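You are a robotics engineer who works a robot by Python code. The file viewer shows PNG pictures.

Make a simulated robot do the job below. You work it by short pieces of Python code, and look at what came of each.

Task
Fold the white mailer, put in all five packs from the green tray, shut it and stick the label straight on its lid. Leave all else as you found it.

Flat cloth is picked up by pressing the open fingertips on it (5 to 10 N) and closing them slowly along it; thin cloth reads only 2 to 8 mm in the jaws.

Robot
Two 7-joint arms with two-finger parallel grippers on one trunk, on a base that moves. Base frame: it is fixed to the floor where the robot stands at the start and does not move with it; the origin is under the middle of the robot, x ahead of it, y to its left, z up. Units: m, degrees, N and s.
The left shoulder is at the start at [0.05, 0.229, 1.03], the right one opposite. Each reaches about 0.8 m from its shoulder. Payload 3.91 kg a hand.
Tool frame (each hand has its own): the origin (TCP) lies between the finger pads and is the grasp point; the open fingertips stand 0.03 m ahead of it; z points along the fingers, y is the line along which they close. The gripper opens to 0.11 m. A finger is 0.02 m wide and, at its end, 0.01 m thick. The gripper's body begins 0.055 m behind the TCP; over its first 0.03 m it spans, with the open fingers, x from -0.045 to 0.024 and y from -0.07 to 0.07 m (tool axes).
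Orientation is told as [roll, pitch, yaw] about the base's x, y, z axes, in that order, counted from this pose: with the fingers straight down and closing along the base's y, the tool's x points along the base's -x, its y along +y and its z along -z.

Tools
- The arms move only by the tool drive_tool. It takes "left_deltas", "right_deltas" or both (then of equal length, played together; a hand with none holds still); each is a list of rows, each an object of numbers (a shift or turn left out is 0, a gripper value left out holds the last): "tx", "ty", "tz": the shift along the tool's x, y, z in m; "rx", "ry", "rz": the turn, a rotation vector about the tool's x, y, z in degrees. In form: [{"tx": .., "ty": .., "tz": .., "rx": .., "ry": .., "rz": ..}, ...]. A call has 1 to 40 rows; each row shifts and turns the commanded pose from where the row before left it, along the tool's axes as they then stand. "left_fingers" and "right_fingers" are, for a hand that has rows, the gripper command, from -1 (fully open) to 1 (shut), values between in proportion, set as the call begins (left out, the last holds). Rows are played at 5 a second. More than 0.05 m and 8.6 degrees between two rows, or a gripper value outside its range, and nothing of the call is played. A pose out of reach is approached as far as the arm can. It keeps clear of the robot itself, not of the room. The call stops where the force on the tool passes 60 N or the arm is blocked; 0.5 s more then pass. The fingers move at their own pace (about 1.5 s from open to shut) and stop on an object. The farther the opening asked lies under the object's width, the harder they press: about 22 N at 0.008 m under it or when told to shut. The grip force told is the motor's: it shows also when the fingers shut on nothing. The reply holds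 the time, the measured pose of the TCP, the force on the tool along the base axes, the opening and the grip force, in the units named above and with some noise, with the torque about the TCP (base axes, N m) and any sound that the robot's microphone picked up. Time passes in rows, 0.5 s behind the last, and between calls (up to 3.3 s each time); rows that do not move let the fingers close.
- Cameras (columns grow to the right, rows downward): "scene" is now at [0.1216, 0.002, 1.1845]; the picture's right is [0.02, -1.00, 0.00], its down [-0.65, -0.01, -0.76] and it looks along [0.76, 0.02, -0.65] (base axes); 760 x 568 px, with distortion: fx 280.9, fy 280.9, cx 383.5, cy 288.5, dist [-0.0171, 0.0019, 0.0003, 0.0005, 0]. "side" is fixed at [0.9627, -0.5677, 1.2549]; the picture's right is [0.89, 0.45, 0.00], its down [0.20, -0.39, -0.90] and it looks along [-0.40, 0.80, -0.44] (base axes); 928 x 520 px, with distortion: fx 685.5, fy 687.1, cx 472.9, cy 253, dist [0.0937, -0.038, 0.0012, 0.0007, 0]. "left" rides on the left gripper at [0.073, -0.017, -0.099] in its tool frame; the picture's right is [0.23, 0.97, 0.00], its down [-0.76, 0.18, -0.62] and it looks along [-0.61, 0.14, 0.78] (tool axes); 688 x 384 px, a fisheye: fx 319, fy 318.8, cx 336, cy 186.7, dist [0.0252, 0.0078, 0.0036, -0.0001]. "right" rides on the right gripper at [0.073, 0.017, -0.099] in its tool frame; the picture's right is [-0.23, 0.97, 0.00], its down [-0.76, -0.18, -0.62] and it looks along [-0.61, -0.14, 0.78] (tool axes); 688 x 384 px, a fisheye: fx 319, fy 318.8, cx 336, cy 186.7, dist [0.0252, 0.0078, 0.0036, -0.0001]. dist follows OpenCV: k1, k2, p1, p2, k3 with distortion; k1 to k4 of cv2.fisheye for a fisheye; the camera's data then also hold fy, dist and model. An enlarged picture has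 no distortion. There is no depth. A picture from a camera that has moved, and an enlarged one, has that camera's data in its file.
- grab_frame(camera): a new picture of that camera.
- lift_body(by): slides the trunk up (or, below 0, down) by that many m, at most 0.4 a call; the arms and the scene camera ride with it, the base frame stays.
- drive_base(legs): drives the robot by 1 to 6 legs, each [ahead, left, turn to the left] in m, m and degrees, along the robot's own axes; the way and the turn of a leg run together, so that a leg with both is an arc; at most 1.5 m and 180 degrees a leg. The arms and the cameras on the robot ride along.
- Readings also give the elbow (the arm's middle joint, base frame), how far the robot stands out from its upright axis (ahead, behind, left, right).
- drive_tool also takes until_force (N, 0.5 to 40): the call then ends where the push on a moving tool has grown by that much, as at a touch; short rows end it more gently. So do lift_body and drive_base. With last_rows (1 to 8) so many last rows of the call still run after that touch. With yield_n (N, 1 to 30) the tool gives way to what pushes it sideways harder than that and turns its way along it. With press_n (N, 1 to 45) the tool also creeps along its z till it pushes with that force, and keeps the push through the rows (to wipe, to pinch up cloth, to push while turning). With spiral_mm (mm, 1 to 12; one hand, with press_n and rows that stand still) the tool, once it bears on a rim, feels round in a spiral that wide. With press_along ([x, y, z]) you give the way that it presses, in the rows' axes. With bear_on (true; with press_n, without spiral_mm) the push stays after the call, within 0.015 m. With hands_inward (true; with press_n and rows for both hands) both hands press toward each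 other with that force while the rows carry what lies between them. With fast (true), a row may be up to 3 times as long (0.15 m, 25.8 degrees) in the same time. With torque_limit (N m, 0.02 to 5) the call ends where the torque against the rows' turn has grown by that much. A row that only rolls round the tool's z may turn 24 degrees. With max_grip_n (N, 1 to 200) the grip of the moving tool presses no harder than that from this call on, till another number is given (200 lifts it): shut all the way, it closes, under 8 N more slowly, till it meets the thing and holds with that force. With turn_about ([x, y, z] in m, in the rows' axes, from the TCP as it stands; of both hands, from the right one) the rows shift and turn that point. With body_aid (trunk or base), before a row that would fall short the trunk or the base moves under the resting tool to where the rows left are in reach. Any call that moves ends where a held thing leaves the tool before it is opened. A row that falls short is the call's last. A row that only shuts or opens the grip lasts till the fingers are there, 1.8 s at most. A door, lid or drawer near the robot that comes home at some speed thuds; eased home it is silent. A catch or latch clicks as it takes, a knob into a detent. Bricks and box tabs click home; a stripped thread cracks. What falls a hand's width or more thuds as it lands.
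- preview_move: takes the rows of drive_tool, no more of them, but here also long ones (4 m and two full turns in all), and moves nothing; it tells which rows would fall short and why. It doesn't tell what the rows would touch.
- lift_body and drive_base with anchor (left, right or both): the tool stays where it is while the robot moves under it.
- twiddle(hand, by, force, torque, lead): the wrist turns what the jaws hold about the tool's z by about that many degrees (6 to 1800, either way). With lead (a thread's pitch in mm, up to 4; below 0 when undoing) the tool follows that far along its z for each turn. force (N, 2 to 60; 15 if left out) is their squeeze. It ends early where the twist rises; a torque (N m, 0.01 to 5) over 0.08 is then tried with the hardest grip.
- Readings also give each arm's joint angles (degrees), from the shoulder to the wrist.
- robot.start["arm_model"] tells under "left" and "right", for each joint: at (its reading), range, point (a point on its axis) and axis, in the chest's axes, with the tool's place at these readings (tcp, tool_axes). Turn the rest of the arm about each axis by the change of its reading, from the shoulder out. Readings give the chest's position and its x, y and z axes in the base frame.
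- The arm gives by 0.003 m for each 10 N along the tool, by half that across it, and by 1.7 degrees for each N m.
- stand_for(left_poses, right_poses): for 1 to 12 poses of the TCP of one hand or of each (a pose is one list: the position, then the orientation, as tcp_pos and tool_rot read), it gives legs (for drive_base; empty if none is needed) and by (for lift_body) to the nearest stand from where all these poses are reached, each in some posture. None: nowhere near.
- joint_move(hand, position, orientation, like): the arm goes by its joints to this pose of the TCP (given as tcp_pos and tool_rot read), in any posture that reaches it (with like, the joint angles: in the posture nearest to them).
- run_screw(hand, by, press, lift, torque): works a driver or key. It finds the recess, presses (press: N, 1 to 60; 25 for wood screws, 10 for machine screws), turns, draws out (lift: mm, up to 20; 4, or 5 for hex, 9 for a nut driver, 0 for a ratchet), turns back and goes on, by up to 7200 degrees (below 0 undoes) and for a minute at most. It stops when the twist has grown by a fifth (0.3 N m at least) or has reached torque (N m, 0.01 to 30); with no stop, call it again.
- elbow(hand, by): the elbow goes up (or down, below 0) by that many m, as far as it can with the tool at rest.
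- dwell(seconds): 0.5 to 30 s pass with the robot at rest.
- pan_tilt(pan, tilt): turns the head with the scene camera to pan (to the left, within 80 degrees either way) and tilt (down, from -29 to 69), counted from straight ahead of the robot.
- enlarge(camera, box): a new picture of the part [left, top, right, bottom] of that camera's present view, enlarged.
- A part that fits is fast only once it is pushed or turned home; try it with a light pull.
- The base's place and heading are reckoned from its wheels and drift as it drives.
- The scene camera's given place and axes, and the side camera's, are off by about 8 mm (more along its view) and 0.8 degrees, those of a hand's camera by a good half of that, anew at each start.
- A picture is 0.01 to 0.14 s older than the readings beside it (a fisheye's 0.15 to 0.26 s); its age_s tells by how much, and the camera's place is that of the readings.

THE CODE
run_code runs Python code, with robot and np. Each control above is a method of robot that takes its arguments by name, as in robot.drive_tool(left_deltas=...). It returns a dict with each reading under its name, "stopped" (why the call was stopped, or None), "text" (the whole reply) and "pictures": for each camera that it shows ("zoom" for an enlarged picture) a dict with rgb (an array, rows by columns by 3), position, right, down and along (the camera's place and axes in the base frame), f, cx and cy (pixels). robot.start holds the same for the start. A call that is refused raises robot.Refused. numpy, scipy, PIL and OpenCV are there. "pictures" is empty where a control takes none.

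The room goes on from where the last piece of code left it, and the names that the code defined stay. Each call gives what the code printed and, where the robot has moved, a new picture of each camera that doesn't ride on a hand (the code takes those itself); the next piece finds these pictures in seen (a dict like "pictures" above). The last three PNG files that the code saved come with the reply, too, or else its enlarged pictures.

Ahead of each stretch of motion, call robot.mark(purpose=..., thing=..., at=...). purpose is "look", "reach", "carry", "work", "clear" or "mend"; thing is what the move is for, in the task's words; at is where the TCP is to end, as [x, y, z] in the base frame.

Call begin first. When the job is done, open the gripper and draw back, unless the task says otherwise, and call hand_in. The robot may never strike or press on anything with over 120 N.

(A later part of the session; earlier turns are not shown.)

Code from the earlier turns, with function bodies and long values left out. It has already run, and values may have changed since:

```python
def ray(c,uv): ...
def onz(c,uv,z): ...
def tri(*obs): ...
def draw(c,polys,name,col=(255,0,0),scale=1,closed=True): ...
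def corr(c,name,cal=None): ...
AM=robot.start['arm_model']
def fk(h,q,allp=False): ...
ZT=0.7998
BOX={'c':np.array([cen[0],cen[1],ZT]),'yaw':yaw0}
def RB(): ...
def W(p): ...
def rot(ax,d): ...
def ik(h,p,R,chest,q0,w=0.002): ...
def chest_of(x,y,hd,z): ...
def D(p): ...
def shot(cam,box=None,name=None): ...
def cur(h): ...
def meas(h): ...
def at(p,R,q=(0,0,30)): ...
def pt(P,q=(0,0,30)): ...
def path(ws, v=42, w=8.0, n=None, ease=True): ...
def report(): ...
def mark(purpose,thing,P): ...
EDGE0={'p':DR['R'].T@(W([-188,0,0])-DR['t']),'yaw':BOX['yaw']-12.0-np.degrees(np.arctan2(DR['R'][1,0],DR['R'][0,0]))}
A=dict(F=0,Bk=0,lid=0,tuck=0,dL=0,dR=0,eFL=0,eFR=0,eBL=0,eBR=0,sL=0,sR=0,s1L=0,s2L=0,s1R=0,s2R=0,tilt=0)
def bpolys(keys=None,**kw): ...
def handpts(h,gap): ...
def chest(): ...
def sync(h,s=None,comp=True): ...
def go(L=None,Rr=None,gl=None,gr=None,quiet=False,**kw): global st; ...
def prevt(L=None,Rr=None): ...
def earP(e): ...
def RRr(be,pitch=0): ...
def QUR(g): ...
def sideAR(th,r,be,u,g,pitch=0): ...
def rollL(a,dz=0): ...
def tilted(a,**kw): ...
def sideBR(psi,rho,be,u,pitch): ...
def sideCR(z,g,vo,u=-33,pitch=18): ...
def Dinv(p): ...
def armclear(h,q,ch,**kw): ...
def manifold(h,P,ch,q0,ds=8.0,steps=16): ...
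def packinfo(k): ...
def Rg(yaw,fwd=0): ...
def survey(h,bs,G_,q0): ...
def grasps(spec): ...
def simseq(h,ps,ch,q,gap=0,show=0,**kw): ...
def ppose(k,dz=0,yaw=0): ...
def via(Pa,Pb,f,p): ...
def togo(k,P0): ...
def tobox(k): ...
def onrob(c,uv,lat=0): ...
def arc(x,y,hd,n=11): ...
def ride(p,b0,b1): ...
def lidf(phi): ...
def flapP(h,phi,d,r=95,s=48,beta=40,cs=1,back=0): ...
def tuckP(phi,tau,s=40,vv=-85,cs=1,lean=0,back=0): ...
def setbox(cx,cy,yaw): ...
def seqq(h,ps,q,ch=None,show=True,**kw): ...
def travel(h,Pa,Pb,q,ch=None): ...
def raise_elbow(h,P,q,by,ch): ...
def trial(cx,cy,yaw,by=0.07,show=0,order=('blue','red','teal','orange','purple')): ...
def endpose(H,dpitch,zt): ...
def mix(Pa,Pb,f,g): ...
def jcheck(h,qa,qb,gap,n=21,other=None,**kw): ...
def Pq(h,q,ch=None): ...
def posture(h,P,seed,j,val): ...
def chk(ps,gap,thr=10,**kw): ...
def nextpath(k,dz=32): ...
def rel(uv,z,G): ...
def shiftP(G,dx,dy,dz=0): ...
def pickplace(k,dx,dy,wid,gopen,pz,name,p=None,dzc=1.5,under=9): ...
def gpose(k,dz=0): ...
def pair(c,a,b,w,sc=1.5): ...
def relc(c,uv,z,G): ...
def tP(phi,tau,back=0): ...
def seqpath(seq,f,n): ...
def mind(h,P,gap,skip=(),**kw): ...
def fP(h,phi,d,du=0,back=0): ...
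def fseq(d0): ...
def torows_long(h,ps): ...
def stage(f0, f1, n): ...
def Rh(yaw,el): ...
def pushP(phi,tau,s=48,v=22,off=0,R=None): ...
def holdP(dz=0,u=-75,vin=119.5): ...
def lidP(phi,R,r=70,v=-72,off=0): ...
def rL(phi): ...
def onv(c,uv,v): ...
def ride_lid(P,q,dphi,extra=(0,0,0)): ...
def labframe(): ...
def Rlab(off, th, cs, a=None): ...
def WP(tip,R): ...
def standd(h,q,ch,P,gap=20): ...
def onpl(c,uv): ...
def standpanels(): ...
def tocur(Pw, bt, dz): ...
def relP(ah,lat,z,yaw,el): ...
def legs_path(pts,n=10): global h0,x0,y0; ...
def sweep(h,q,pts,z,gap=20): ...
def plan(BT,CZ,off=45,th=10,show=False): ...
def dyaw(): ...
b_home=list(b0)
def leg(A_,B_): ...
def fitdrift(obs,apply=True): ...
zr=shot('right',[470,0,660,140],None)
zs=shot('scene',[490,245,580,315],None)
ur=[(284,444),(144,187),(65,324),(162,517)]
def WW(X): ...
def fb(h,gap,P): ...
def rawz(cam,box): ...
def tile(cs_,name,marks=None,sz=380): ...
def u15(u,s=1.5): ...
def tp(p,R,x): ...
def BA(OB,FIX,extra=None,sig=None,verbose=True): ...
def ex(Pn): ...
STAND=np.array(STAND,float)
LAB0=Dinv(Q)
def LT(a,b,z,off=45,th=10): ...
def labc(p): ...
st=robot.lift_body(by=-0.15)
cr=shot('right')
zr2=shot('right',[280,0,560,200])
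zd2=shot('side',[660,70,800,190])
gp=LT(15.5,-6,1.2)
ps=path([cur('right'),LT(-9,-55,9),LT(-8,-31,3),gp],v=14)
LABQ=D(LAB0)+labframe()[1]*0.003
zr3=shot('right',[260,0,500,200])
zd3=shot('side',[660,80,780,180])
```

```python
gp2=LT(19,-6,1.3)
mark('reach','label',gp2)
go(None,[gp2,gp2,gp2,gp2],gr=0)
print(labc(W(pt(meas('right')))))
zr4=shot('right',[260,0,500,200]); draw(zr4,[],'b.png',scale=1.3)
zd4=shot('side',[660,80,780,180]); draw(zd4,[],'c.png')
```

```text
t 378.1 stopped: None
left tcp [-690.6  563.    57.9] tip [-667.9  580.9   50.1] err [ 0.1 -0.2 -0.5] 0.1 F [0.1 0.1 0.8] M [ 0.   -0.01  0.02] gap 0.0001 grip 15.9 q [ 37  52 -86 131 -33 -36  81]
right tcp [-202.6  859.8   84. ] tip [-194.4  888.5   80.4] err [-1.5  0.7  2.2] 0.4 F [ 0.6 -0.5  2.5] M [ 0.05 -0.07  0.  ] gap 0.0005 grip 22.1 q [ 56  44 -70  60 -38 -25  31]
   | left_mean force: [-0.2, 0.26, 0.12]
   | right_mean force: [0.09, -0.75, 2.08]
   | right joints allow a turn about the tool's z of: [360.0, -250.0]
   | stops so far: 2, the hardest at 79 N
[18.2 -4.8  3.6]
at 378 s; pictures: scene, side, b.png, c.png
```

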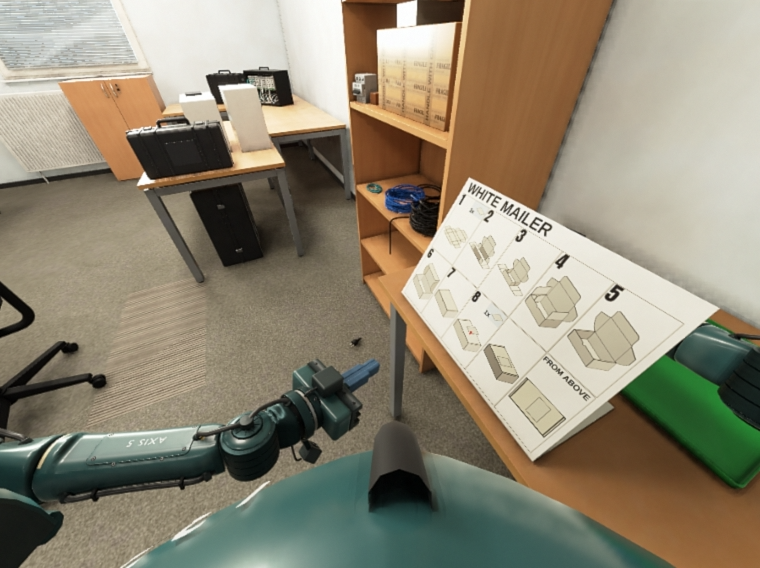

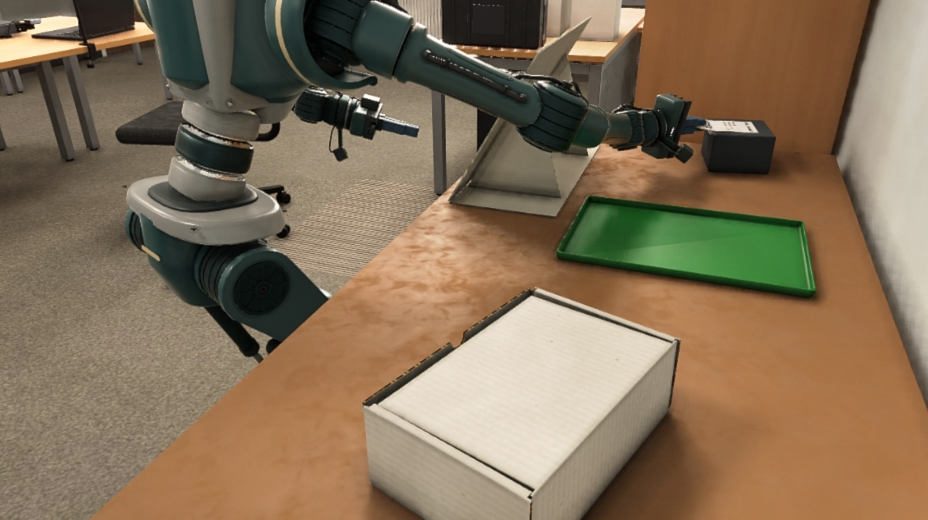

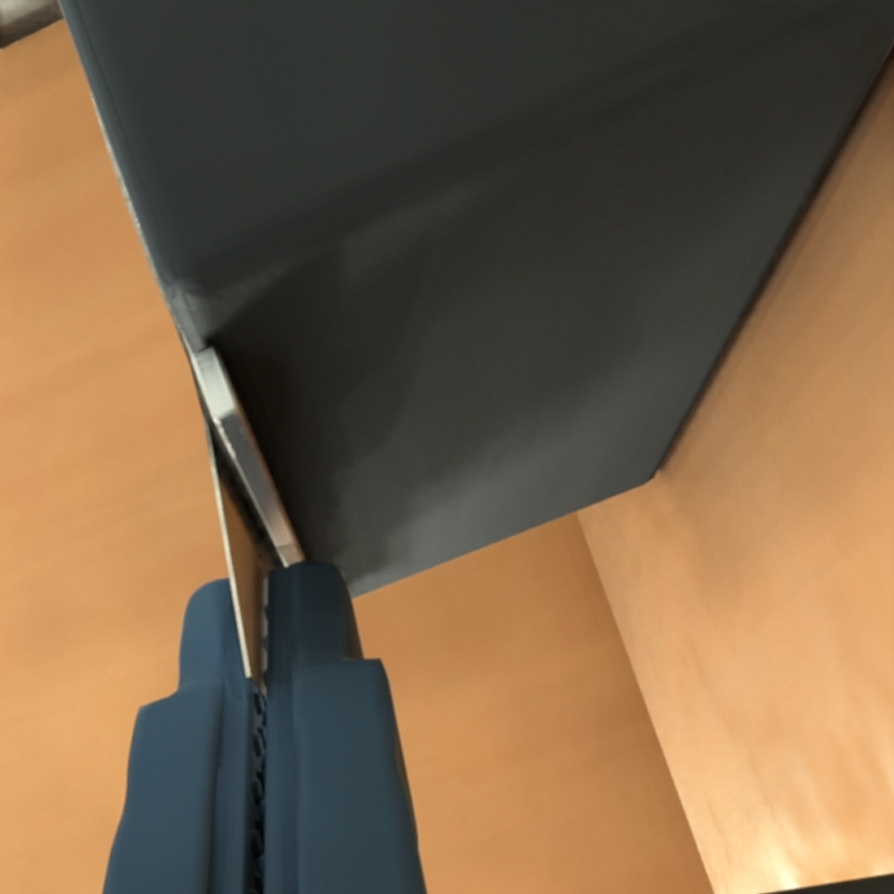

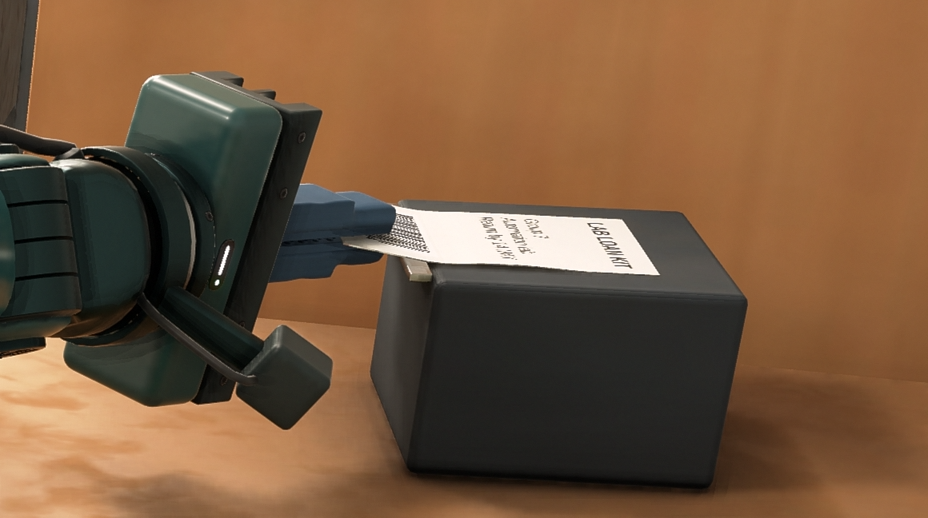

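```python
g1=LT(20,-6,20,45,13); g2=LT(20,-6,45,45,15)
ps=path([cur('right'),g1,g2],v=6)
mark('work','label',g2)
go(None,ps,until_force=6)
print(labc(W(pt(meas('right')))))
zr4=shot('right',[200,0,500,220]); draw(zr4,[],'b.png',scale=1.3)
zd4=shot('side',[650,65,790,180]); draw(zd4,[],'c.png')
```

```text
t 380.6 stopped: None
left tcp [-690.9  564.4   58.2] tip [-668.2  582.3   50.4] err [-0.2  1.2 -0.2] 0.0 F [ 0.2  0.1 -0.3] M [0.   0.   0.01] gap 0.0001 grip 15.8 q [ 37  52 -86 131 -33 -36  81]
right tcp [-200.5  859.6  126.8] tip [-192.7  888.   121.3] err [-0.6 -0.3 -0.5] 0.3 F [ 0.5  0.2 -0.8] M [-0.01 -0.    0.03] gap 0.0002 grip 22.1 q [ 65  48 -78  66 -14 -25  18]
   | right joints allow a turn about the tool's z of: [360.0, -240.0]
   | stops so far: 2, the hardest at 79 N
[19.4 -6.  44.4]
at 381 s; pictures: scene, side, b.png, c.png
```

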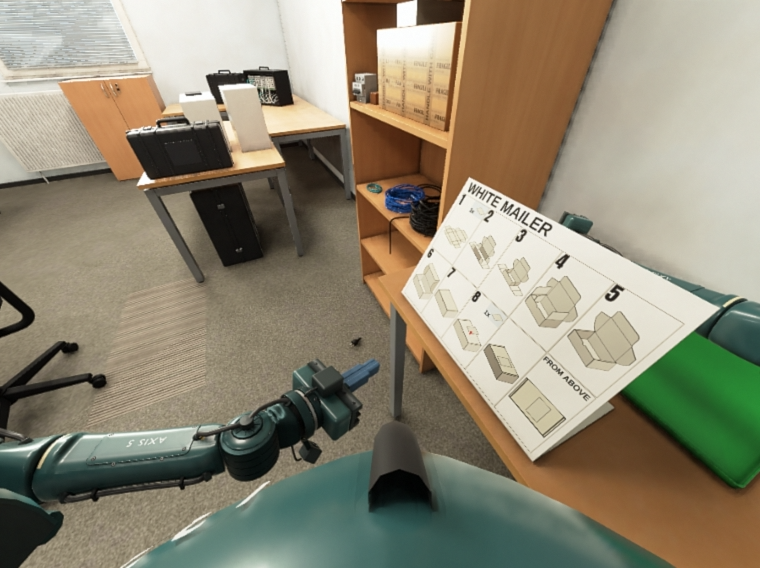

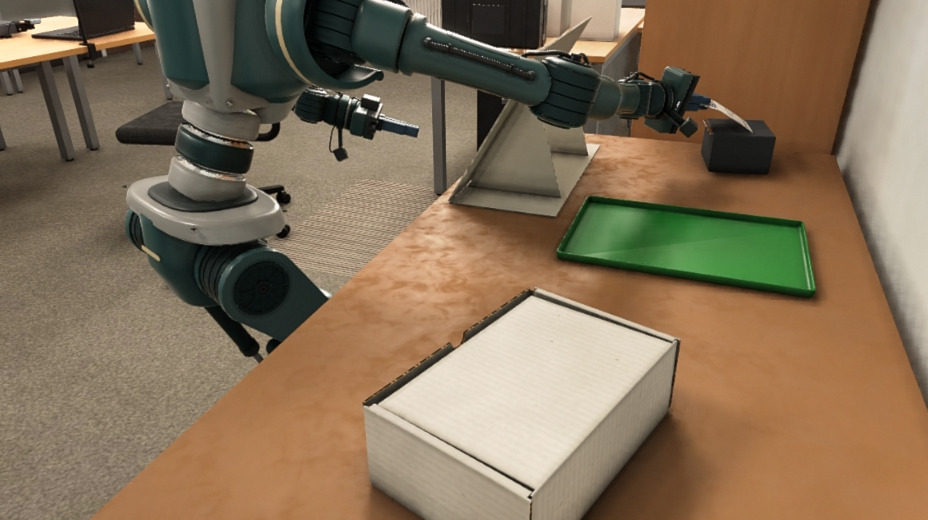

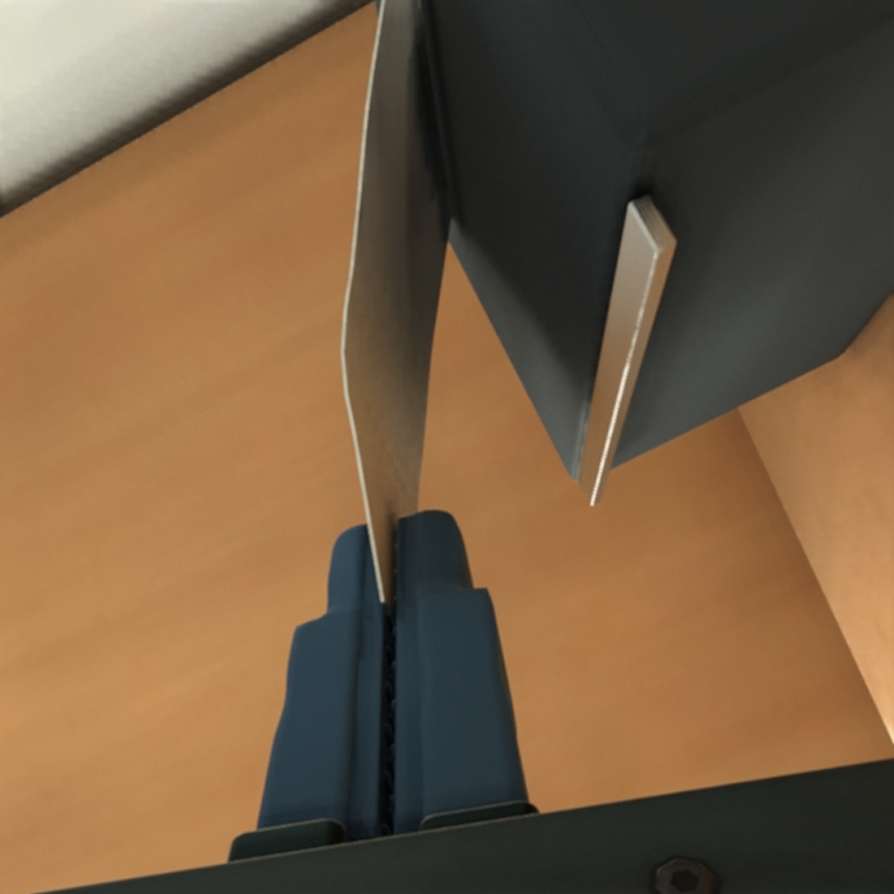

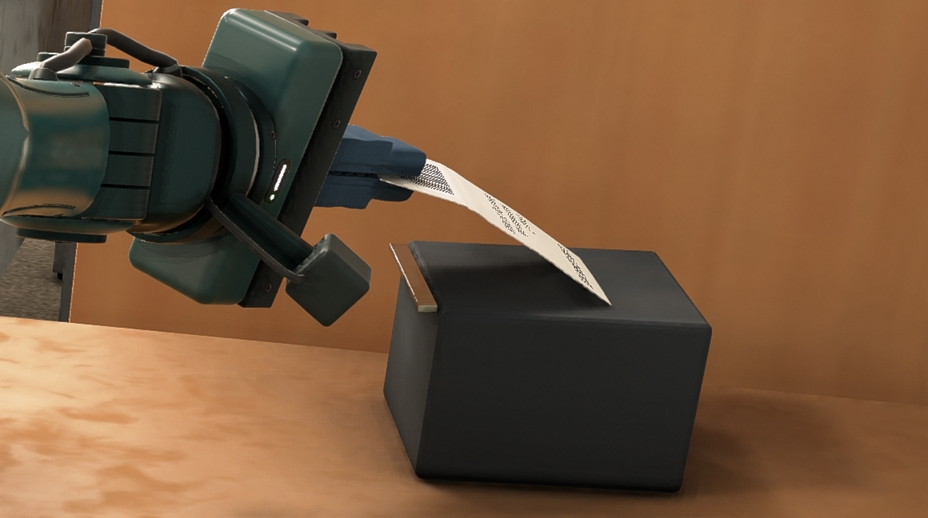

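```python
cd=shot('side')
for u in((838,156),(880,280),(925,420),(600,145),(440,200),(330,295),(100,515)): print(u,np.round(np.ravel(onz(cd,u,ZT)),3))
print(BOX,b_home,EDGE0)
print(np.array(AM['right']['range']).tolist(),np.array(AM['left']['range']).tolist())
```

```text
(838, 156) [0.987 1.009 0.8  ]
(880, 280) [1.076 0.461 0.8  ]
(925, 420) [1.121 0.161 0.8  ]
(600, 145) [0.542 0.863 0.8  ]
(440, 200) [0.403 0.424 0.8  ]
(330, 295) [0.452 0.067 0.8  ]
(100, 515) [ 0.523 -0.308  0.8  ]
{'c': array([ 0.7985, -0.063 ,  0.7998]), 'yaw': np.float64(-9.255406783918762)} [0.2421, -0.0197, -7.2] {'p': array([ 0.4568, -0.0392,  0.7998]), 'yaw': np.float64(7.03213768181428)}
[[-66.0, 170.0], [-23.0, 147.0], [-147.0, 147.0], [2.0, 144.0], [-164.0, 164.0], [-115.0, 115.0], [-172.0, 172.0]] [[-66.0, 170.0], [-23.0, 147.0], [-147.0, 147.0], [2.0, 144.0], [-164.0, 164.0], [-115.0, 115.0], [-172.0, 172.0]]
at 381 s; pictures: none, as the robot has not moved
```

```python
def labpts(P,sag=(18,8)):
    # label outline (box mm) held in the right hand at pose P; sag at the two hinges in degrees
    R=P[1]; tip=pt(P); 
    e=R@(np.cos(np.radians(45))*np.array([0,0,1.])+np.sin(np.radians(45))*np.array([1.,0,0])); n=-R[:,1]; w=np.cross(n,e)
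    p=tip-14.2*e+4.8*w; out=[p]; d=e
    for s in(0,)+tuple(sag):
        d=rot(w,s)@d; p=p+38*d; out.append(p)
    out=np.array(out); return np.r_[out-37.5*w,(out+37.5*w)[::-1]]
wp=np.array([1.076,0.461]); wn=np.array([np.cos(np.radians(9.2)),np.sin(np.radians(9.2))])
def walld(P,gap=0):
    X=np.r_[np.concatenate(list(handpts('right',gap).values()))@P[1].T+P[0],labpts(P)]; return round(((wp-WW(X)[:,:2])@wn).min()*1000)
draw(zd4,[WW(labpts(meas('right')))],'a.png')
b0=st['robot x, y, heading']; cp,cR=chest(); qR=np.array(st['right_joint angles']); qL=np.array(st['left_joint angles'])
bF=(0.215,-0.05,-5); way=[tuple(b0),(0.15,0.07,25),bF]
pts=legs_path(way)
e0=D(EDGE0['p'])[:2]; en=rot('z',EDGE0['yaw']+dyaw())[:2,0]
print('edge',[round((e0-np.array(p[:2]))@en,3) for p in pts][::2])
print('left sweep',sweep('left',qL,way,1.269,0))
for a,b,z,off,th in((20,-150,90,45,18),(10,-200,90,45,18),(10,-240,90,50,20),(0,-260,100,55,22),(20,-260,100,55,22),(20,-300,100,60,22)):
    C=LT(a,b,z,off,th); ps=path([cur('right'),LT(20,-25,80,45,16),C],v=25)
    print((a,b,z,off,th)); q=simseq('right',ps,(cp,cR),qR,0)
    o=[standd('right',q,(cp+[0,0,dz],cR),Pq('right',q,(cp+[0,0,dz],cR)),0) for dz in(0,.04,.08,.12,.149)]
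    sw=sweep('right',q,way,1.269,0); wl=[walld(Pq('right',q,chest_of(x,y,hd,1.269))) for x,y,hd in pts]
    print('   lift',o,'sweep',min(sw),'wall',min(wl),'end tip',np.round(pt(Pq('right',q,chest_of(*bF,1.269)))))
```

```text
edge [np.float64(0.269), np.float64(0.266), np.float64(0.269), np.float64(0.277), np.float64(0.292), np.float64(0.293), np.float64(0.281), np.float64(0.27), np.float64(0.263), np.float64(0.258)]
left sweep [193, 167, 144, 123, 103, 87, 79, 97, 118, 129, 137, 153, 168, 183, 172, 159, 144, 128, 109, 91]
(20, -150, 90, 45, 18)
  end [ 66  77 -80  92  -5 -22  18] err 0.0 margin 52 stand 41 box 196 table 131
   lift [87, 79, 83, 99, 115] sweep 137 wall 52 end tip [  91. -528.  315.]
(10, -200, 90, 45, 18)
  end [ 62  85 -79  98 -13 -21  27] err 0.0 margin 46 stand 41 box 188 table 131
   lift [88, 81, 86, 102, 119] sweep 154 wall 74 end tip [  46. -553.  315.]
(10, -240, 90, 50, 20)
  end [ 57  92 -77  97 -46 -11  62] err 0.1 margin 47 stand 41 box 186 table 131
   lift [131, 127, 131, 142, 155] sweep 192 wall 86 end tip [  15. -579.  315.]
(0, -260, 100, 55, 22)
  end [  49   97  -72   97 -100  -10  120] err 0.3 margin 47 stand 41 box 186 table 131
   lift [155, 151, 155, 165, 177] sweep 209 wall 103 end tip [  -6. -584.  325.]
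(20, -260, 100, 55, 22)
  end [  30   95  -53   92 -114  -12  135] err 0.8 margin 37 stand 41 box 182 table 131
   lift [171, 168, 172, 182, 193] sweep 226 wall 84 end tip [   7. -599.  325.]
(20, -300, 100, 60, 22)
  end [-41  73  37  87 -28  21  32] err 0.1 margin 25 stand 41 box 128 table 130
   lift [210, 205, 206, 214, 219] sweep 254 wall 85 end tip [ -24. -625.  325.]
at 381 s; pictures: a.png
```

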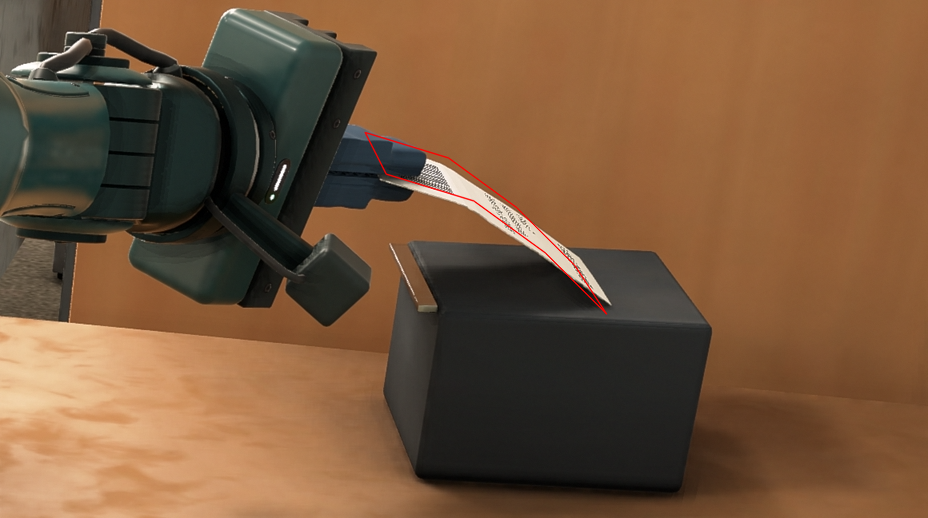

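```python
print(A)
def RL_(th,off=45):  # box frame
    return Rlab(off,th,-1,np.array([1.,0,0]))
def LAY(th,h=0,du=0,dv=0):
    # front segment tipped by th, first hinge h above the lid
    R=RL_(th); e=rot('v',th)[:,0]; hinge=np.array([3.5+57-76+du,dv,84+h]); return at(hinge-(38-14.2)*e+[0,-4.8,0],R)
for th in(20,25,30,35):
    for h in(0,3,6):
        P=LAY(th,h); print(th,h,np.round(pt(P),1),mind('right',P,0),mind('right',P,0,skip=('lid','F','tuck','dL','dR')))
```

```text
{'F': np.float64(86.5255419747339), 'Bk': 88.5, 'lid': 92.5, 'tuck': 84, 'dL': 89, 'dR': 89, 'eFL': 90, 'eFR': 90, 'eBL': 90, 'eBR': 90, 'sL': 90, 'sR': 90, 's1L': 90, 's2L': 90, 's1R': 90, 's2R': 90, 'tilt': 0}
20 0 [-37.9  -4.8  92.1] (np.float64(0.0), 'f+/lid') (np.float64(0.2), 'body/F')
20 3 [-37.9  -4.8  95.1] (np.float64(0.0), 'body/F') (np.float64(0.0), 'body/F')
20 6 [-37.9  -4.8  98.1] (np.float64(2.8), 'body/F') (np.float64(2.8), 'body/F')
25 0 [-37.1  -4.8  94.1] (np.float64(0.0), 'f+/lid') (np.float64(3.1), 'body/F')
25 3 [-37.1  -4.8  97.1] (np.float64(2.1), 'f+/lid') (np.float64(3.4), 'body/F')
25 6 [-37.1  -4.8 100.1] (np.float64(3.9), 'body/F') (np.float64(3.9), 'body/F')
30 0 [-36.1  -4.8  95.9] (np.float64(0.8), 'f+/lid') (np.float64(4.3), 'body/F')
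30 3 [-36.1  -4.8  98.9] (np.float64(3.8), 'f+/lid') (np.float64(6.5), 'body/F')
30 6 [-36.1  -4.8 101.9] (np.float64(6.8), 'f+/lid') (np.float64(7.6), 'body/F')
35 0 [-35.   -4.8  97.7] (np.float64(2.5), 'f+/lid') (np.float64(8.0), 'body/F')
35 3 [-35.   -4.8 100.7] (np.float64(5.5), 'f+/lid') (np.float64(9.4), 'body/F')
35 6 [-35.   -4.8 103.7] (np.float64(8.5), 'f+/lid') (np.float64(11.4), 'body/F')
at 381 s; pictures: none, as the robot has not moved
```

```python
PLAY=LAY(30,8); HOV=shiftP(PLAY,[0,0,75]) if False else (PLAY[0]+[0,0,75],PLAY[1])
for cz in(1.269,1.2,1.14):
    ch=chest_of(*bF,cz); print('chest',cz)
    for q0 in([40,40,-60,110,-90,-40,120],[40,40,-60,110,90,40,-60]):
        m=manifold('right',PLAY,ch,q0,ds=14,steps=10)
        for q in m[::3]: 
            pts_=fk('right',q,True)[2]; print('   ',np.round(q).astype(int),'elbow',np.round(pts_[3],2),armclear('right',q,ch))
        print()
```

```text
chest 1.269
    [   6  -18   -3   87 -141   48   49] elbow [ 0.1  -0.13 -0.29] (578, 89, 132)
    [  11    2  -25   87 -138   34   74] elbow [ 0.13 -0.23 -0.3 ] (591, 89, 128)
    [  20   16  -45   87 -146   23  103] elbow [ 0.17 -0.3  -0.28] (591, 89, 137)
    [  30   23  -60   87 -164   17  135] elbow [ 0.21 -0.33 -0.25] (591, 89, 138)

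    [   6  -18   -3   87   39  -48 -131] elbow [ 0.1  -0.13 -0.29] (578, 89, 132)
    [  11    2  -25   87   42  -34 -106] elbow [ 0.13 -0.23 -0.3 ] (591, 89, 128)
    [ 20  16 -45  87  34 -23 -77] elbow [ 0.17 -0.3  -0.28] (591, 89, 137)
    [ 30  23 -60  87  16 -17 -45] elbow [ 0.21 -0.33 -0.25] (591, 89, 138)
    [ 39  27 -74  87  -5 -16 -13] elbow [ 0.23 -0.35 -0.22] (591, 89, 138)
    [ 50  28 -89  87 -25 -19  19] elbow [ 0.27 -0.36 -0.18] (591, 89, 138)

chest 1.2
    [   8  -19   -5   98 -149   56   61] elbow [ 0.11 -0.13 -0.29] (571, 89, 103)
    [  14    3  -25   98 -146   43   87] elbow [ 0.14 -0.24 -0.3 ] (591, 89, 98)
    [  25   19  -45   98 -152   33  115] elbow [ 0.19 -0.32 -0.26] (591, 89, 111)

    [   8  -19   -5   98   31  -56 -119] elbow [ 0.11 -0.13 -0.29] (571, 89, 103)
    [ 14   3 -25  98  34 -43 -93] elbow [ 0.14 -0.24 -0.3 ] (591, 89, 98)
    [ 25  19 -45  98  28 -33 -65] elbow [ 0.19 -0.32 -0.26] (591, 89, 111)
    [ 39  28 -65  98  15 -27 -35] elbow [ 0.23 -0.36 -0.21] (591, 89, 134)
    [ 53  32 -83  98  -1 -25  -4] elbow [ 0.27 -0.37 -0.16] (591, 89, 138)
    [  68   31 -103   98  -17  -27   26] elbow [ 0.3  -0.37 -0.11] (591, 89, 138)

chest 1.14
    [  12  -18   -8  105 -154   63   72] elbow [ 0.13 -0.13 -0.28] (568, 89, 70)
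    [  19    5  -27  105 -150   51   98] elbow [ 0.17 -0.25 -0.29] (591, 89, 66)
    [  32   22  -48  105 -152   40  125] elbow [ 0.22 -0.33 -0.24] (591, 89, 86)
    [  49   32  -69  105 -161   33  152] elbow [ 0.26 -0.38 -0.18] (591, 89, 121)

    [  12  -18   -8  105   26  -63 -108] elbow [ 0.13 -0.13 -0.28] (568, 89, 70)
    [ 19   5 -27 105  30 -51 -82] elbow [ 0.17 -0.25 -0.29] (591, 89, 66)
    [ 32  22 -48 105  28 -40 -55] elbow [ 0.22 -0.33 -0.24] (591, 89, 86)
    [ 49  32 -69 105  19 -33 -28] elbow [ 0.26 -0.38 -0.18] (591, 89, 121)
    [ 66  34 -90 105   5 -30   1] elbow [ 0.29 -0.39 -0.11] (591, 89, 138)
    [  82   32 -111  105   -9  -30   30] elbow [ 0.32 -0.38 -0.04] (591, 89, 138)
at 381 s; pictures: none, as the robot has not moved
```

```python
HOV=(PLAY[0]+[0,0,80],PLAY[1])
for cz in(1.269,1.22,1.19):
    print('chest',cz,'left sweep',min(sweep('left',qL,way,cz,0)), 'left low',min(mind('left',Pq('left',qL,chest_of(*p,cz)),0)[0] for p in pts))
    for a,b,z,off,th in((-10,-200,90,45,25),(-30,-240,90,45,30),(-50,-260,95,45,30)):
        C=LT(a,b,z,off,th); ps=path([cur('right'),LT(20,-25,80,45,17),C],v=25)
        print('  ',(a,b,z,off,th)); q=simseq('right',ps,(cp,cR),qR,0)
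        o=[standd('right',q,(cp+[0,0,dz],cR),Pq('right',q,(cp+[0,0,dz],cR)),0) for dz in np.linspace(0,cz-1.12,4)]
        sw=sweep('right',q,way,cz,0); wl=[walld(Pq('right',q,chest_of(x,y,hd,cz))) for x,y,hd in pts]
        ch=chest_of(*bF,cz); Pe=Pq('right',q,ch)
        print('     lift',o,'sweep',min(sw),'wall',min(wl),'end tip',np.round(pt(Pe)),'boxclear',min(armclear('right',q,chest_of(*p,cz))[1] for p in pts))
        ps=path([Pe,HOV,PLAY],v=35); qs=seqq('right',ps,q,ch,show=False); print('     j6',[int(x[5]) for x in qs]); simseq('right',ps,ch,q,0)
```

```text
chest 1.269 left sweep 79 left low 130.9
   (-10, -200, 90, 45, 25)
  end [ 69  87 -85 103   6 -21  14] err 0.0 margin 41 stand 41 box 192 table 132
     lift [72, 74, 95, 126] sweep 155 wall 101 end tip [  33. -538.  315.] boxclear 253
     j6 [-23, -26, -30, -34, -37, -40, -43, -46, -49, -50, -51, -52, -51, -49, -44, -37, -27, -23, -20, -18]
  end [ 47  28 -86  87 -22 -18  12] err 0.0 margin 21 stand 529 box 89 table 138
   (-30, -240, 90, 45, 30)
  end [ 72  96 -87 109  16 -18   8] err 0.0 margin 35 stand 41 box 193 table 132
     lift [85, 90, 108, 135] sweep 158 wall 135 end tip [ -10. -548.  315.] boxclear 265
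     j6 [-20, -24, -28, -32, -36, -39, -43, -46, -49, -51, -52, -52, -51, -49, -45, -38, -27, -23, -20, -18]
  end [ 48  28 -87  87 -23 -19  15] err 0.0 margin 17 stand 529 box 89 table 138
   (-50, -260, 95, 45, 30)
  end [ 71 101 -88 114  14 -19  11] err 0.0 margin 30 stand 41 box 193 table 132
     lift [84, 86, 104, 123] sweep 151 wall 158 end tip [ -39. -546.  320.] boxclear 270
     j6 [-20, -25, -29, -33, -37, -41, -44, -48, -50, -52, -53, -53, -52, -49, -45, -38, -27, -23, -20, -18]
  end [ 49  28 -87  87 -23 -19  15] err 0.0 margin 14 stand 529 box 89 table 138
chest 1.22 left sweep 58 left low 81.9
   (-10, -200, 90, 45, 25)
  end [ 69  87 -85 103   6 -21  14] err 0.0 margin 41 stand 41 box 192 table 132
     lift [72, 71, 79, 95] sweep 131 wall 101 end tip [  33. -538.  266.] boxclear 204
     j6 [-23, -27, -30, -34, -38, -41, -44, -47, -50, -51, -52, -52, -51, -48, -42, -31, -27, -24, -23]
  end [ 55  31 -89  95 -11 -23   8] err 0.0 margin 20 stand 529 box 89 table 138
   (-30, -240, 90, 45, 30)
  end [ 72  96 -87 109  16 -18   8] err 0.0 margin 35 stand 41 box 193 table 132
     lift [85, 87, 95, 109] sweep 145 wall 135 end tip [ -10. -548.  266.] boxclear 216
     j6 [-20, -24, -28, -31, -35, -39, -42, -46, -48, -51, -52, -53, -52, -51, -47, -41, -30, -27, -24, -23]
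  end [ 56  31 -90  95 -12 -23  10] err 0.0 margin 16 stand 530 box 89 table 138
   (-50, -260, 95, 45, 30)
  end [ 71 101 -88 114  14 -19  11] err 0.0 margin 30 stand 41 box 193 table 132
     lift [84, 84, 91, 104] sweep 139 wall 158 end tip [ -39. -546.  271.] boxclear 221
     j6 [-20, -24, -28, -32, -36, -40, -44, -47, -50, -52, -54, -54, -53, -52, -48, -41, -29, -27, -24, -23]
  end [ 56  31 -90  95 -12 -24  10] err 0.0 margin 13 stand 530 box 89 table 138
chest 1.19 left sweep 46 left low 51.9
   (-10, -200, 90, 45, 25)
  end [ 69  87 -85 103   6 -21  14] err 0.0 margin 41 stand 41 box 192 table 132
     lift [72, 70, 73, 80] sweep 122 wall 101 end tip [  33. -538.  236.] boxclear 175
     j6 [-23, -27, -30, -34, -37, -41, -44, -47, -50, -51, -53, -53, -52, -49, -43, -33, -29, -27, -25]
  end [ 59  32 -90 100  -5 -26   5] err 0.0 margin 20 stand 529 box 89 table 138
   (-30, -240, 90, 45, 30)
  end [ 72  96 -87 109  16 -18   8] err 0.0 margin 35 stand 41 box 193 table 132
     lift [85, 85, 89, 96] sweep 137 wall 135 end tip [ -10. -548.  236.] boxclear 186
     j6 [-20, -24, -28, -31, -35, -39, -42, -46, -48, -51, -52, -53, -53, -52, -48, -42, -31, -29, -27, -26]
  end [ 60  32 -91 100  -6 -26   7] err 0.0 margin 16 stand 530 box 89 table 138
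   (-50, -260, 95, 45, 30)
  end [ 71 101 -88 114  14 -19  11] err 0.0 margin 30 stand 41 box 193 table 132
     lift [84, 83, 86, 92] sweep 135 wall 158 end tip [ -39. -546.  241.] boxclear 191
     j6 [-20, -24, -28, -32, -36, -40, -44, -47, -50, -52, -54, -55, -54, -52, -49, -42, -31, -29, -27, -26]
  end [ 60  32 -91 100  -6 -26   7] err 0.0 margin 13 stand 530 box 89 table 138
at 381 s; pictures: none, as the robot has not moved
```

```python
from scipy.spatial import cKDTree
def HP(h,P,gap): return np.concatenate(list(handpts(h,gap).values()))@P[1].T+P[0]
def hh(PL,PR_,gl=0,gr=0): return round(cKDTree(HP('left',PL,gl)).query(HP('right',PR_,gr))[0].min())
def PRESS(u,v,h,yaw=-35,el=65):
    R=Rh(yaw,el); X=np.array([[x,y,30] for x in(-10,10) for y in(-8,8)])@R.T; low=X[np.argsort(X[:,2])[:2]].mean(0)
    return (np.array([u,v,84+h])-low,R)
for bFc in((0.215,-0.05,-5),(0.215,-0.03,0)):
  for cz in(1.25,):
    ch=chest_of(*bFc,cz); P0=Pq('left',qL,ch); print(bFc,cz,np.round(pt(P0)))
    for yaw,el in((-20,62),(-35,62),(-50,62),(-35,72)):
        ps=path([P0,PRESS(0,120,70,yaw,el),PRESS(41,0,25,yaw,el),PRESS(41,0,0,yaw,el),PRESS(-35,0,0,yaw,el)],v=35)
        print('  ',yaw,el,'hh',hh(PRESS(41,0,0,yaw,el),PLAY),hh(PRESS(5,0,0,yaw,el),PLAY),mind('left',PRESS(41,0,0,yaw,el),0,skip=('lid','F','tuck','dL','dR'))); simseq('left',ps,ch,qL,0)
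```

```text
(0.215, -0.05, -5) 1.25 [-193.  -29.  180.]
   -20 62 hh 28 11 (np.float64(22.9), 'f+/Bk')
  end [  82   22 -110   87   57  -49   58] err 0.0 margin 13 stand 83 box 155 table 199
   -35 62 hh 26 12 (np.float64(22.7), 'f+/Bk')
  end [  95   17 -131   86   76  -28   43] err 0.1 margin 10 stand 83 box 155 table 199
   -50 62 hh 30 15 (np.float64(23.8), 'f+/Bk')
  end [  91   21 -123   82   91  -30    9] err 0.2 margin 10 stand 84 box 155 table 199
   -35 72 hh 38 14 (np.float64(20.4), 'f+/Bk')
  end [  91   15 -122   77   90  -43   26] err 0.1 margin 13 stand 83 box 168 table 200
(0.215, -0.03, 0) 1.25 [-202.   24.  180.]
   -20 62 hh 28 11 (np.float64(22.9), 'f+/Bk')
  end [  80   12 -108   79   60  -50   53] err 0.0 margin 14 stand 87 box 155 table 200
   -35 62 hh 26 12 (np.float64(22.7), 'f+/Bk')
  end [  90   10 -122   78   79  -34   35] err 0.1 margin 14 stand 91 box 155 table 200
   -50 62 hh 30 15 (np.float64(23.8), 'f+/Bk')
  end [ 102   -1 -147   74  -38   15  160] err 0.2 margin 0 stand 92 box 155 table 200
   -35 72 hh 38 14 (np.float64(20.4), 'f+/Bk')
  end [  87    6 -116   68   90  -48   21] err 0.1 margin 14 stand 91 box 168 table 201
at 381 s; pictures: none, as the robot has not moved
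```

```python
C=LT(-30,-240,92,45,28); ps=path([cur('right'),LT(19,-22,82,45,16),LT(5,-110,95,45,21),C],v=28)
print([labc(W(pt(p))).tolist() for p in ps]); print('label low',[round(labpts(p,(25,10))[:,2].min()) for p in ps])
simseq('right',ps,chest(),np.array(st['right_joint angles']),0); prevt(None,ps)
mark('carry','label',C)
go(None,ps)
cd=shot('side',[560,0,800,190]); draw(cd,[WW(labpts(meas('right')))],'a.png')
qR=np.array(st['right_joint angles']); cp,cR=chest()
print([standd('right',qR,(cp+[0,0,dz],cR),Pq('right',qR,(cp+[0,0,dz],cR)),0) for dz in np.linspace(0,0.13,5)])
```

```text
[[20.0, -9.4, 59.2], [19.0, -21.9, 81.9], [15.9, -47.0, 89.6], [11.9, -73.0, 93.3], [7.2, -99.2, 95.0], [1.6, -125.4, 94.7], [-4.5, -151.4, 94.2], [-11.2, -177.3, 93.7], [-18.4, -203.0, 93.1], [-26.2, -228.6, 92.4], [-30.0, -240.0, 92.0]]
label low [76, 98, 103, 105, 105, 103, 101, 99, 97, 94, 93]
  end [ 70  96 -86 109  10 -19  13] err 0.0 margin 35 stand 40 box 192 table 133
preview: every row is in reach
t 383.3 stopped: None
left tcp [-690.9  564.4   58.2] tip [-668.2  582.3   50.4] err [-0.2  1.2 -0.2] 0.0 F [-0.7 -0.  -1.5] M [0.01 0.   0.  ] gap 0.0001 grip 15.8 q [ 38  52 -86 132 -32 -36  81]
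right tcp [-130.8  631.9  178.7] tip [-124.7  659.6  168.7] err [-1.9  0.2 -0.1] 0.2 F [-0.3  0.7  0.2] M [ 0.02 -0.01  0.01] gap 0.0002 grip 22.2 q [ 70  96 -86 110  12 -20  12]
   | right joints allow a turn about the tool's z of: [170.0, -290.0]
   | stops so far: 2, the hardest at 79 N
[81, 82, 89, 102, 120]
at 383 s; pictures: scene, side, a.png
```

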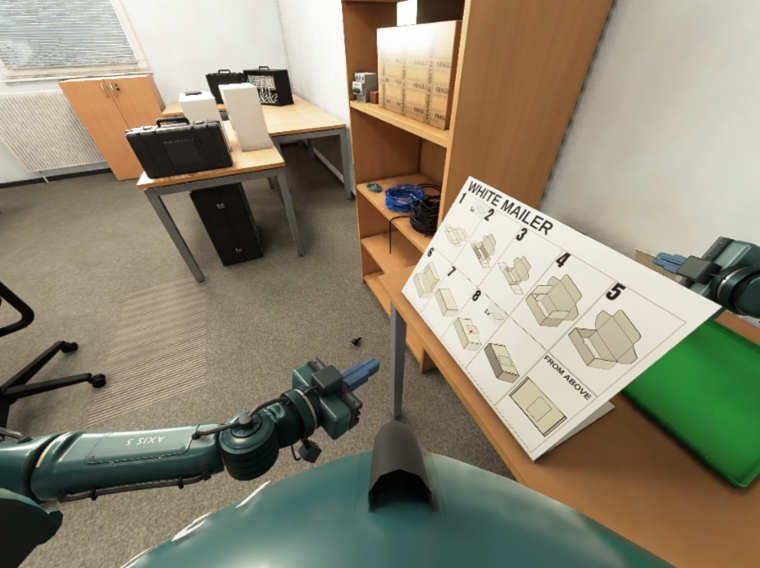

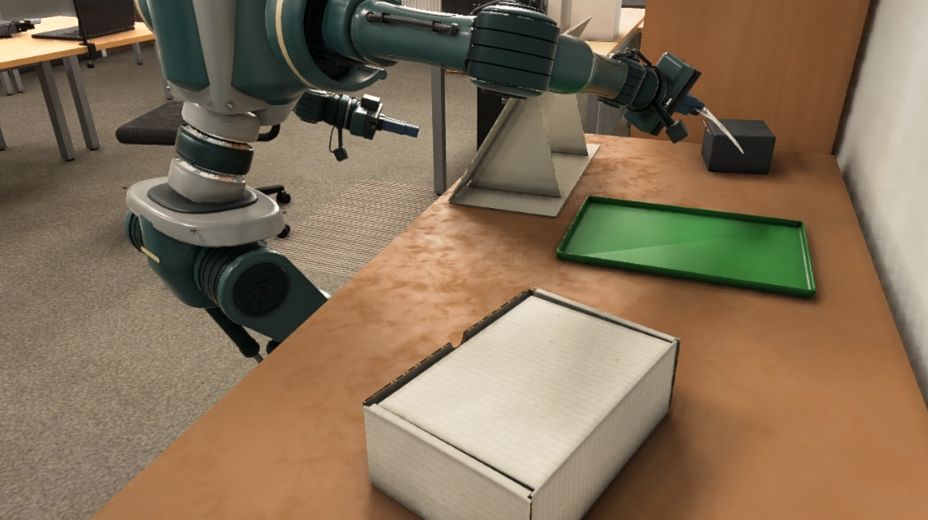

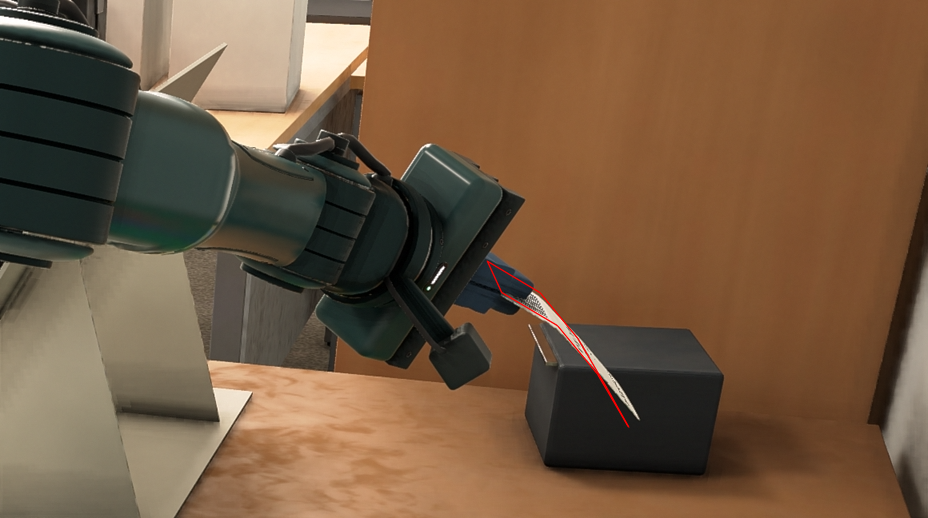

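```python
c0_=corr(robot.start['pictures']['scene'],'scene')
ch=chest_of(*bF,1.255); Pe=Pq('right',qR,ch); pts_=fk('right',qR,True)[2]@ch[1].T+ch[0]
print(np.round(pts_,2), np.round(W(pt(Pe)),3))
X=Dinv(np.r_[pts_[[1,3,5]],[W(pt(Pe))]]); Xg=X*[1,1,0]+[0,0,ZT]
draw(c0_,[Xg],'a.png',scale=1.5,closed=False)
```

```text
[[ 0.25 -0.22  1.25]
 [ 0.24 -0.28  1.25]
 [ 0.23 -0.37  1.26]
 [ 0.21 -0.59  1.26]
 [ 0.3  -0.6   1.23]
 [ 0.5  -0.56  1.18]
 [ 0.55 -0.57  1.16]] [ 0.7   -0.6    1.107]
at 383 s; pictures: a.png
```

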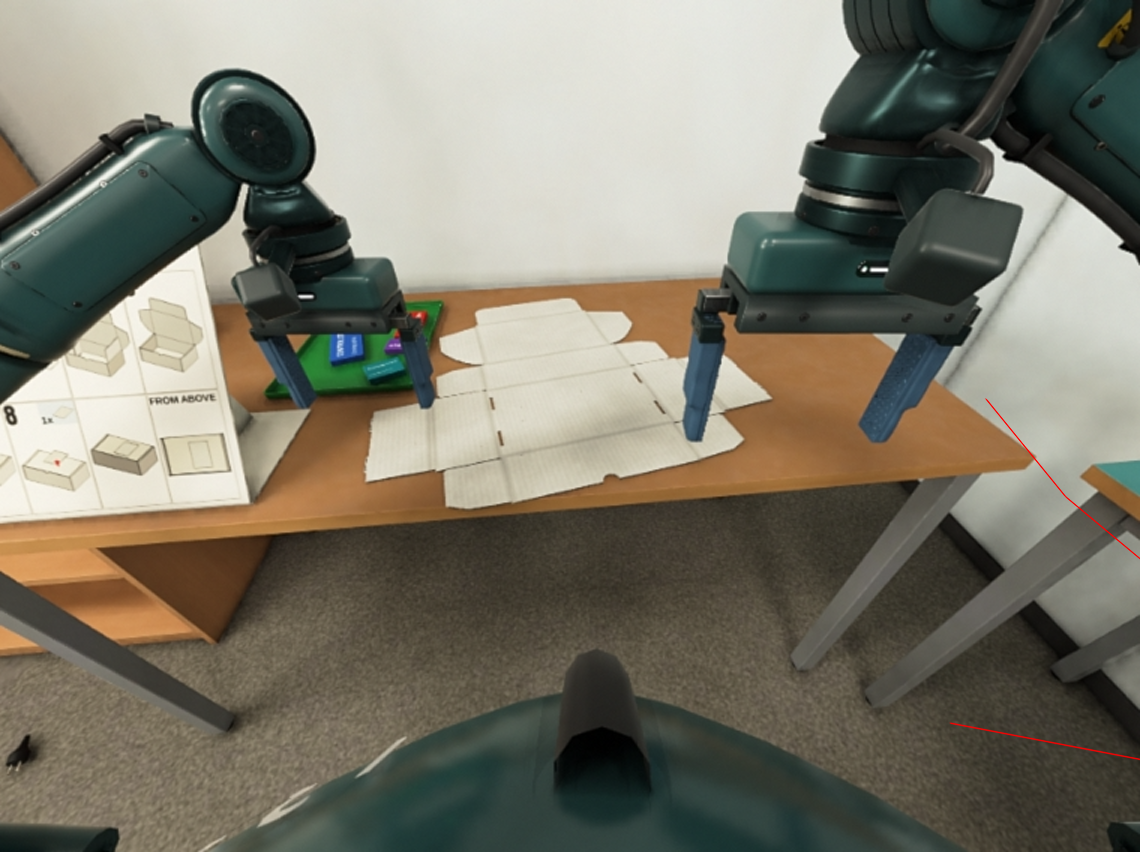

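```python
b0=tuple(st['robot x, y, heading']); qL=np.array(st['left_joint angles']); cz=1.258
for b1 in((0.15,0.07,25),(0.15,0.07,32),(0.14,0.09,35)):
    way=[b0,b1,bF]; p1=legs_path([b0,b1]); p2=legs_path([b1,bF],14)
    print(b1,'edge',min(round((e0-np.array(p[:2]))@en,3) for p in p1+p2),'left',min(sweep('left',qL,way,cz,0)),'right',min(sweep('right',qR,[b0,b1],cz,0)),'wall',min(walld(Pq('right',qR,chest_of(*p,cz))) for p in p1))
    Pa=Pq('right',qR,chest_of(*b1,cz)); print('  anchored tip',np.round(pt(Pa)))
    q=qR.copy(); o=[]
    for p in p2:
        ch=chest_of(*p,cz); q,e=ik('right',W(Pa[0]),RB()@Pa[1],ch,q); el=fk('right',q,True)[2][3]@ch[1].T+ch[0]
        o.append((np.round(q).astype(int).tolist(),round(e*1000),hh(Pq('left',qL,ch),Pa),np.round(el,2).tolist()))
    for x in o[1::3]: print('    ',x)
    ps=path([Pa,HOV,PLAY],v=35); qs=seqq('right',ps,q,ch,show=False); print('     j6',[int(x[5]) for x in qs]); simseq('right',ps,ch,q,0)
    print('   legs',np.round(leg(b0,b1),3),np.round(leg(b1,bF),3))
```

```text
(0.15, 0.07, 25) edge 0.257 left 76 right 152 wall 135
  anchored tip [ 62. -92. 310.]
     ([71, 89, -84, 111, 14, -24, 8], 0, 429, [0.42, -0.42, 1.25])
     ([72, 77, -84, 112, 15, -31, 5], 0, 360, [0.44, -0.45, 1.23])
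     ([74, 64, -85, 110, 15, -36, 4], 0, 292, [0.46, -0.46, 1.22])
     ([75, 51, -85, 107, 15, -40, 3], 0, 230, [0.47, -0.47, 1.21])
     ([76, 38, -86, 102, 15, -42, 2], 0, 177, [0.48, -0.48, 1.2])
     j6 [-42, -42, -41, -38, -34, -27, -24, -20, -18]
  end [ 47  29 -84  89 -16 -19   6] err 0.0 margin 37 stand 530 box 89 table 138
   legs [ -0.133  -0.114 -48.7  ] [  0.044  -0.131 -30.   ]
(0.15, 0.07, 32) edge 0.257 left 85 right 148 wall 139
  anchored tip [ 71.  -3. 310.]
     ([71, 87, -84, 110, 15, -25, 7], 0, 422, [0.48, -0.39, 1.25])
     ([74, 72, -85, 109, 17, -31, 3], 0, 343, [0.5, -0.41, 1.23])
     ([76, 56, -85, 105, 17, -35, 1], 0, 269, [0.51, -0.42, 1.21])
     ([77, 41, -87, 99, 18, -37, 0], 0, 205, [0.52, -0.42, 1.2])
     ([78, 25, -88, 90, 19, -37, -2], 0, 160, [0.52, -0.42, 1.2])
     j6 [-37, -37, -37, -35, -31, -26, -23, -20, -18]
  end [ 46  28 -83  89 -14 -19   4] err 0.0 margin 40 stand 527 box 89 table 138
   legs [ -0.138  -0.104 -41.7  ] [  0.036  -0.134 -37.   ]
(0.14, 0.09, 35) edge 0.257 left 85 right 145 wall 146
  anchored tip [ 58.  54. 310.]
     ([71, 86, -84, 111, 15, -25, 7], 0, 416, [0.5, -0.35, 1.25])
     ([74, 69, -85, 109, 16, -32, 3], 0, 329, [0.52, -0.37, 1.22])
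     ([76, 52, -86, 104, 17, -37, 1], 0, 248, [0.54, -0.38, 1.21])
     ([78, 35, -87, 96, 18, -39, 0], 0, 183, [0.54, -0.39, 1.2])
     ([79, 17, -88, 86, 19, -37, -2], 0, 152, [0.53, -0.38, 1.2])
     j6 [-37, -37, -36, -34, -31, -26, -23, -20, -18]
  end [ 46  28 -83  89 -14 -19   4] err 0.0 margin 40 stand 506 box 89 table 138
   legs [ -0.13  -0.08 -38.7 ] [  0.037  -0.158 -40.   ]
at 383 s; pictures: none, as the robot has not moved
```

```python
b1=(0.15,0.07,28)
mark('carry','label',HOV)
st=robot.lift_body(by=0.138); sync('left'); sync('right'); print(st['stopped'],st['chest position'])
b0=tuple(st['robot x, y, heading']); qL=np.array(st['left_joint angles']); qR=np.array(st['right_joint angles']); cz=st['chest position'][2]
sl=min(sweep('left',qL,[b0,b1,bF],cz,0)); sr=min(sweep('right',qR,[b0,b1],cz,0)); print(sl,sr)
if st['stopped'] is None and sl>60 and sr>60:
    st=robot.drive_base(legs=[leg(b0,b1)]); sync('left'); sync('right'); print(st['robot x, y, heading']); report()
cs=shot('scene'); draw(cs,[D(STAND)]+bpolys(),'a.png',scale=1.5)
```

```text
None [0.146, 0.2396, 1.2578]
79 150
[0.1445, 0.0713, 26.9]
t 388.1 stopped: None
left tcp [-395.   279.3  196.4] tip [-366.4  274.9  188.6] err [0. 0. 0.] 0.0 F [0.6 0.2 0.7] M [-0.03 -0.05 -0.02] gap 0.0001 grip 15.6 q [ 38  52 -86 131 -33 -36  81]
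right tcp [ 35.2 -81.6 317.3] tip [ 59.6 -67.2 307.3] err [0. 0. 0.] 0.0 F [-0.2  0.1 -0.5] M [ 0.01  0.02 -0.01] gap 0.0002 grip 22.0 q [ 71  96 -87 110  10 -20  13]
   | stops so far: 2, the hardest at 79 N
at 388 s; pictures: scene, side, a.png
```

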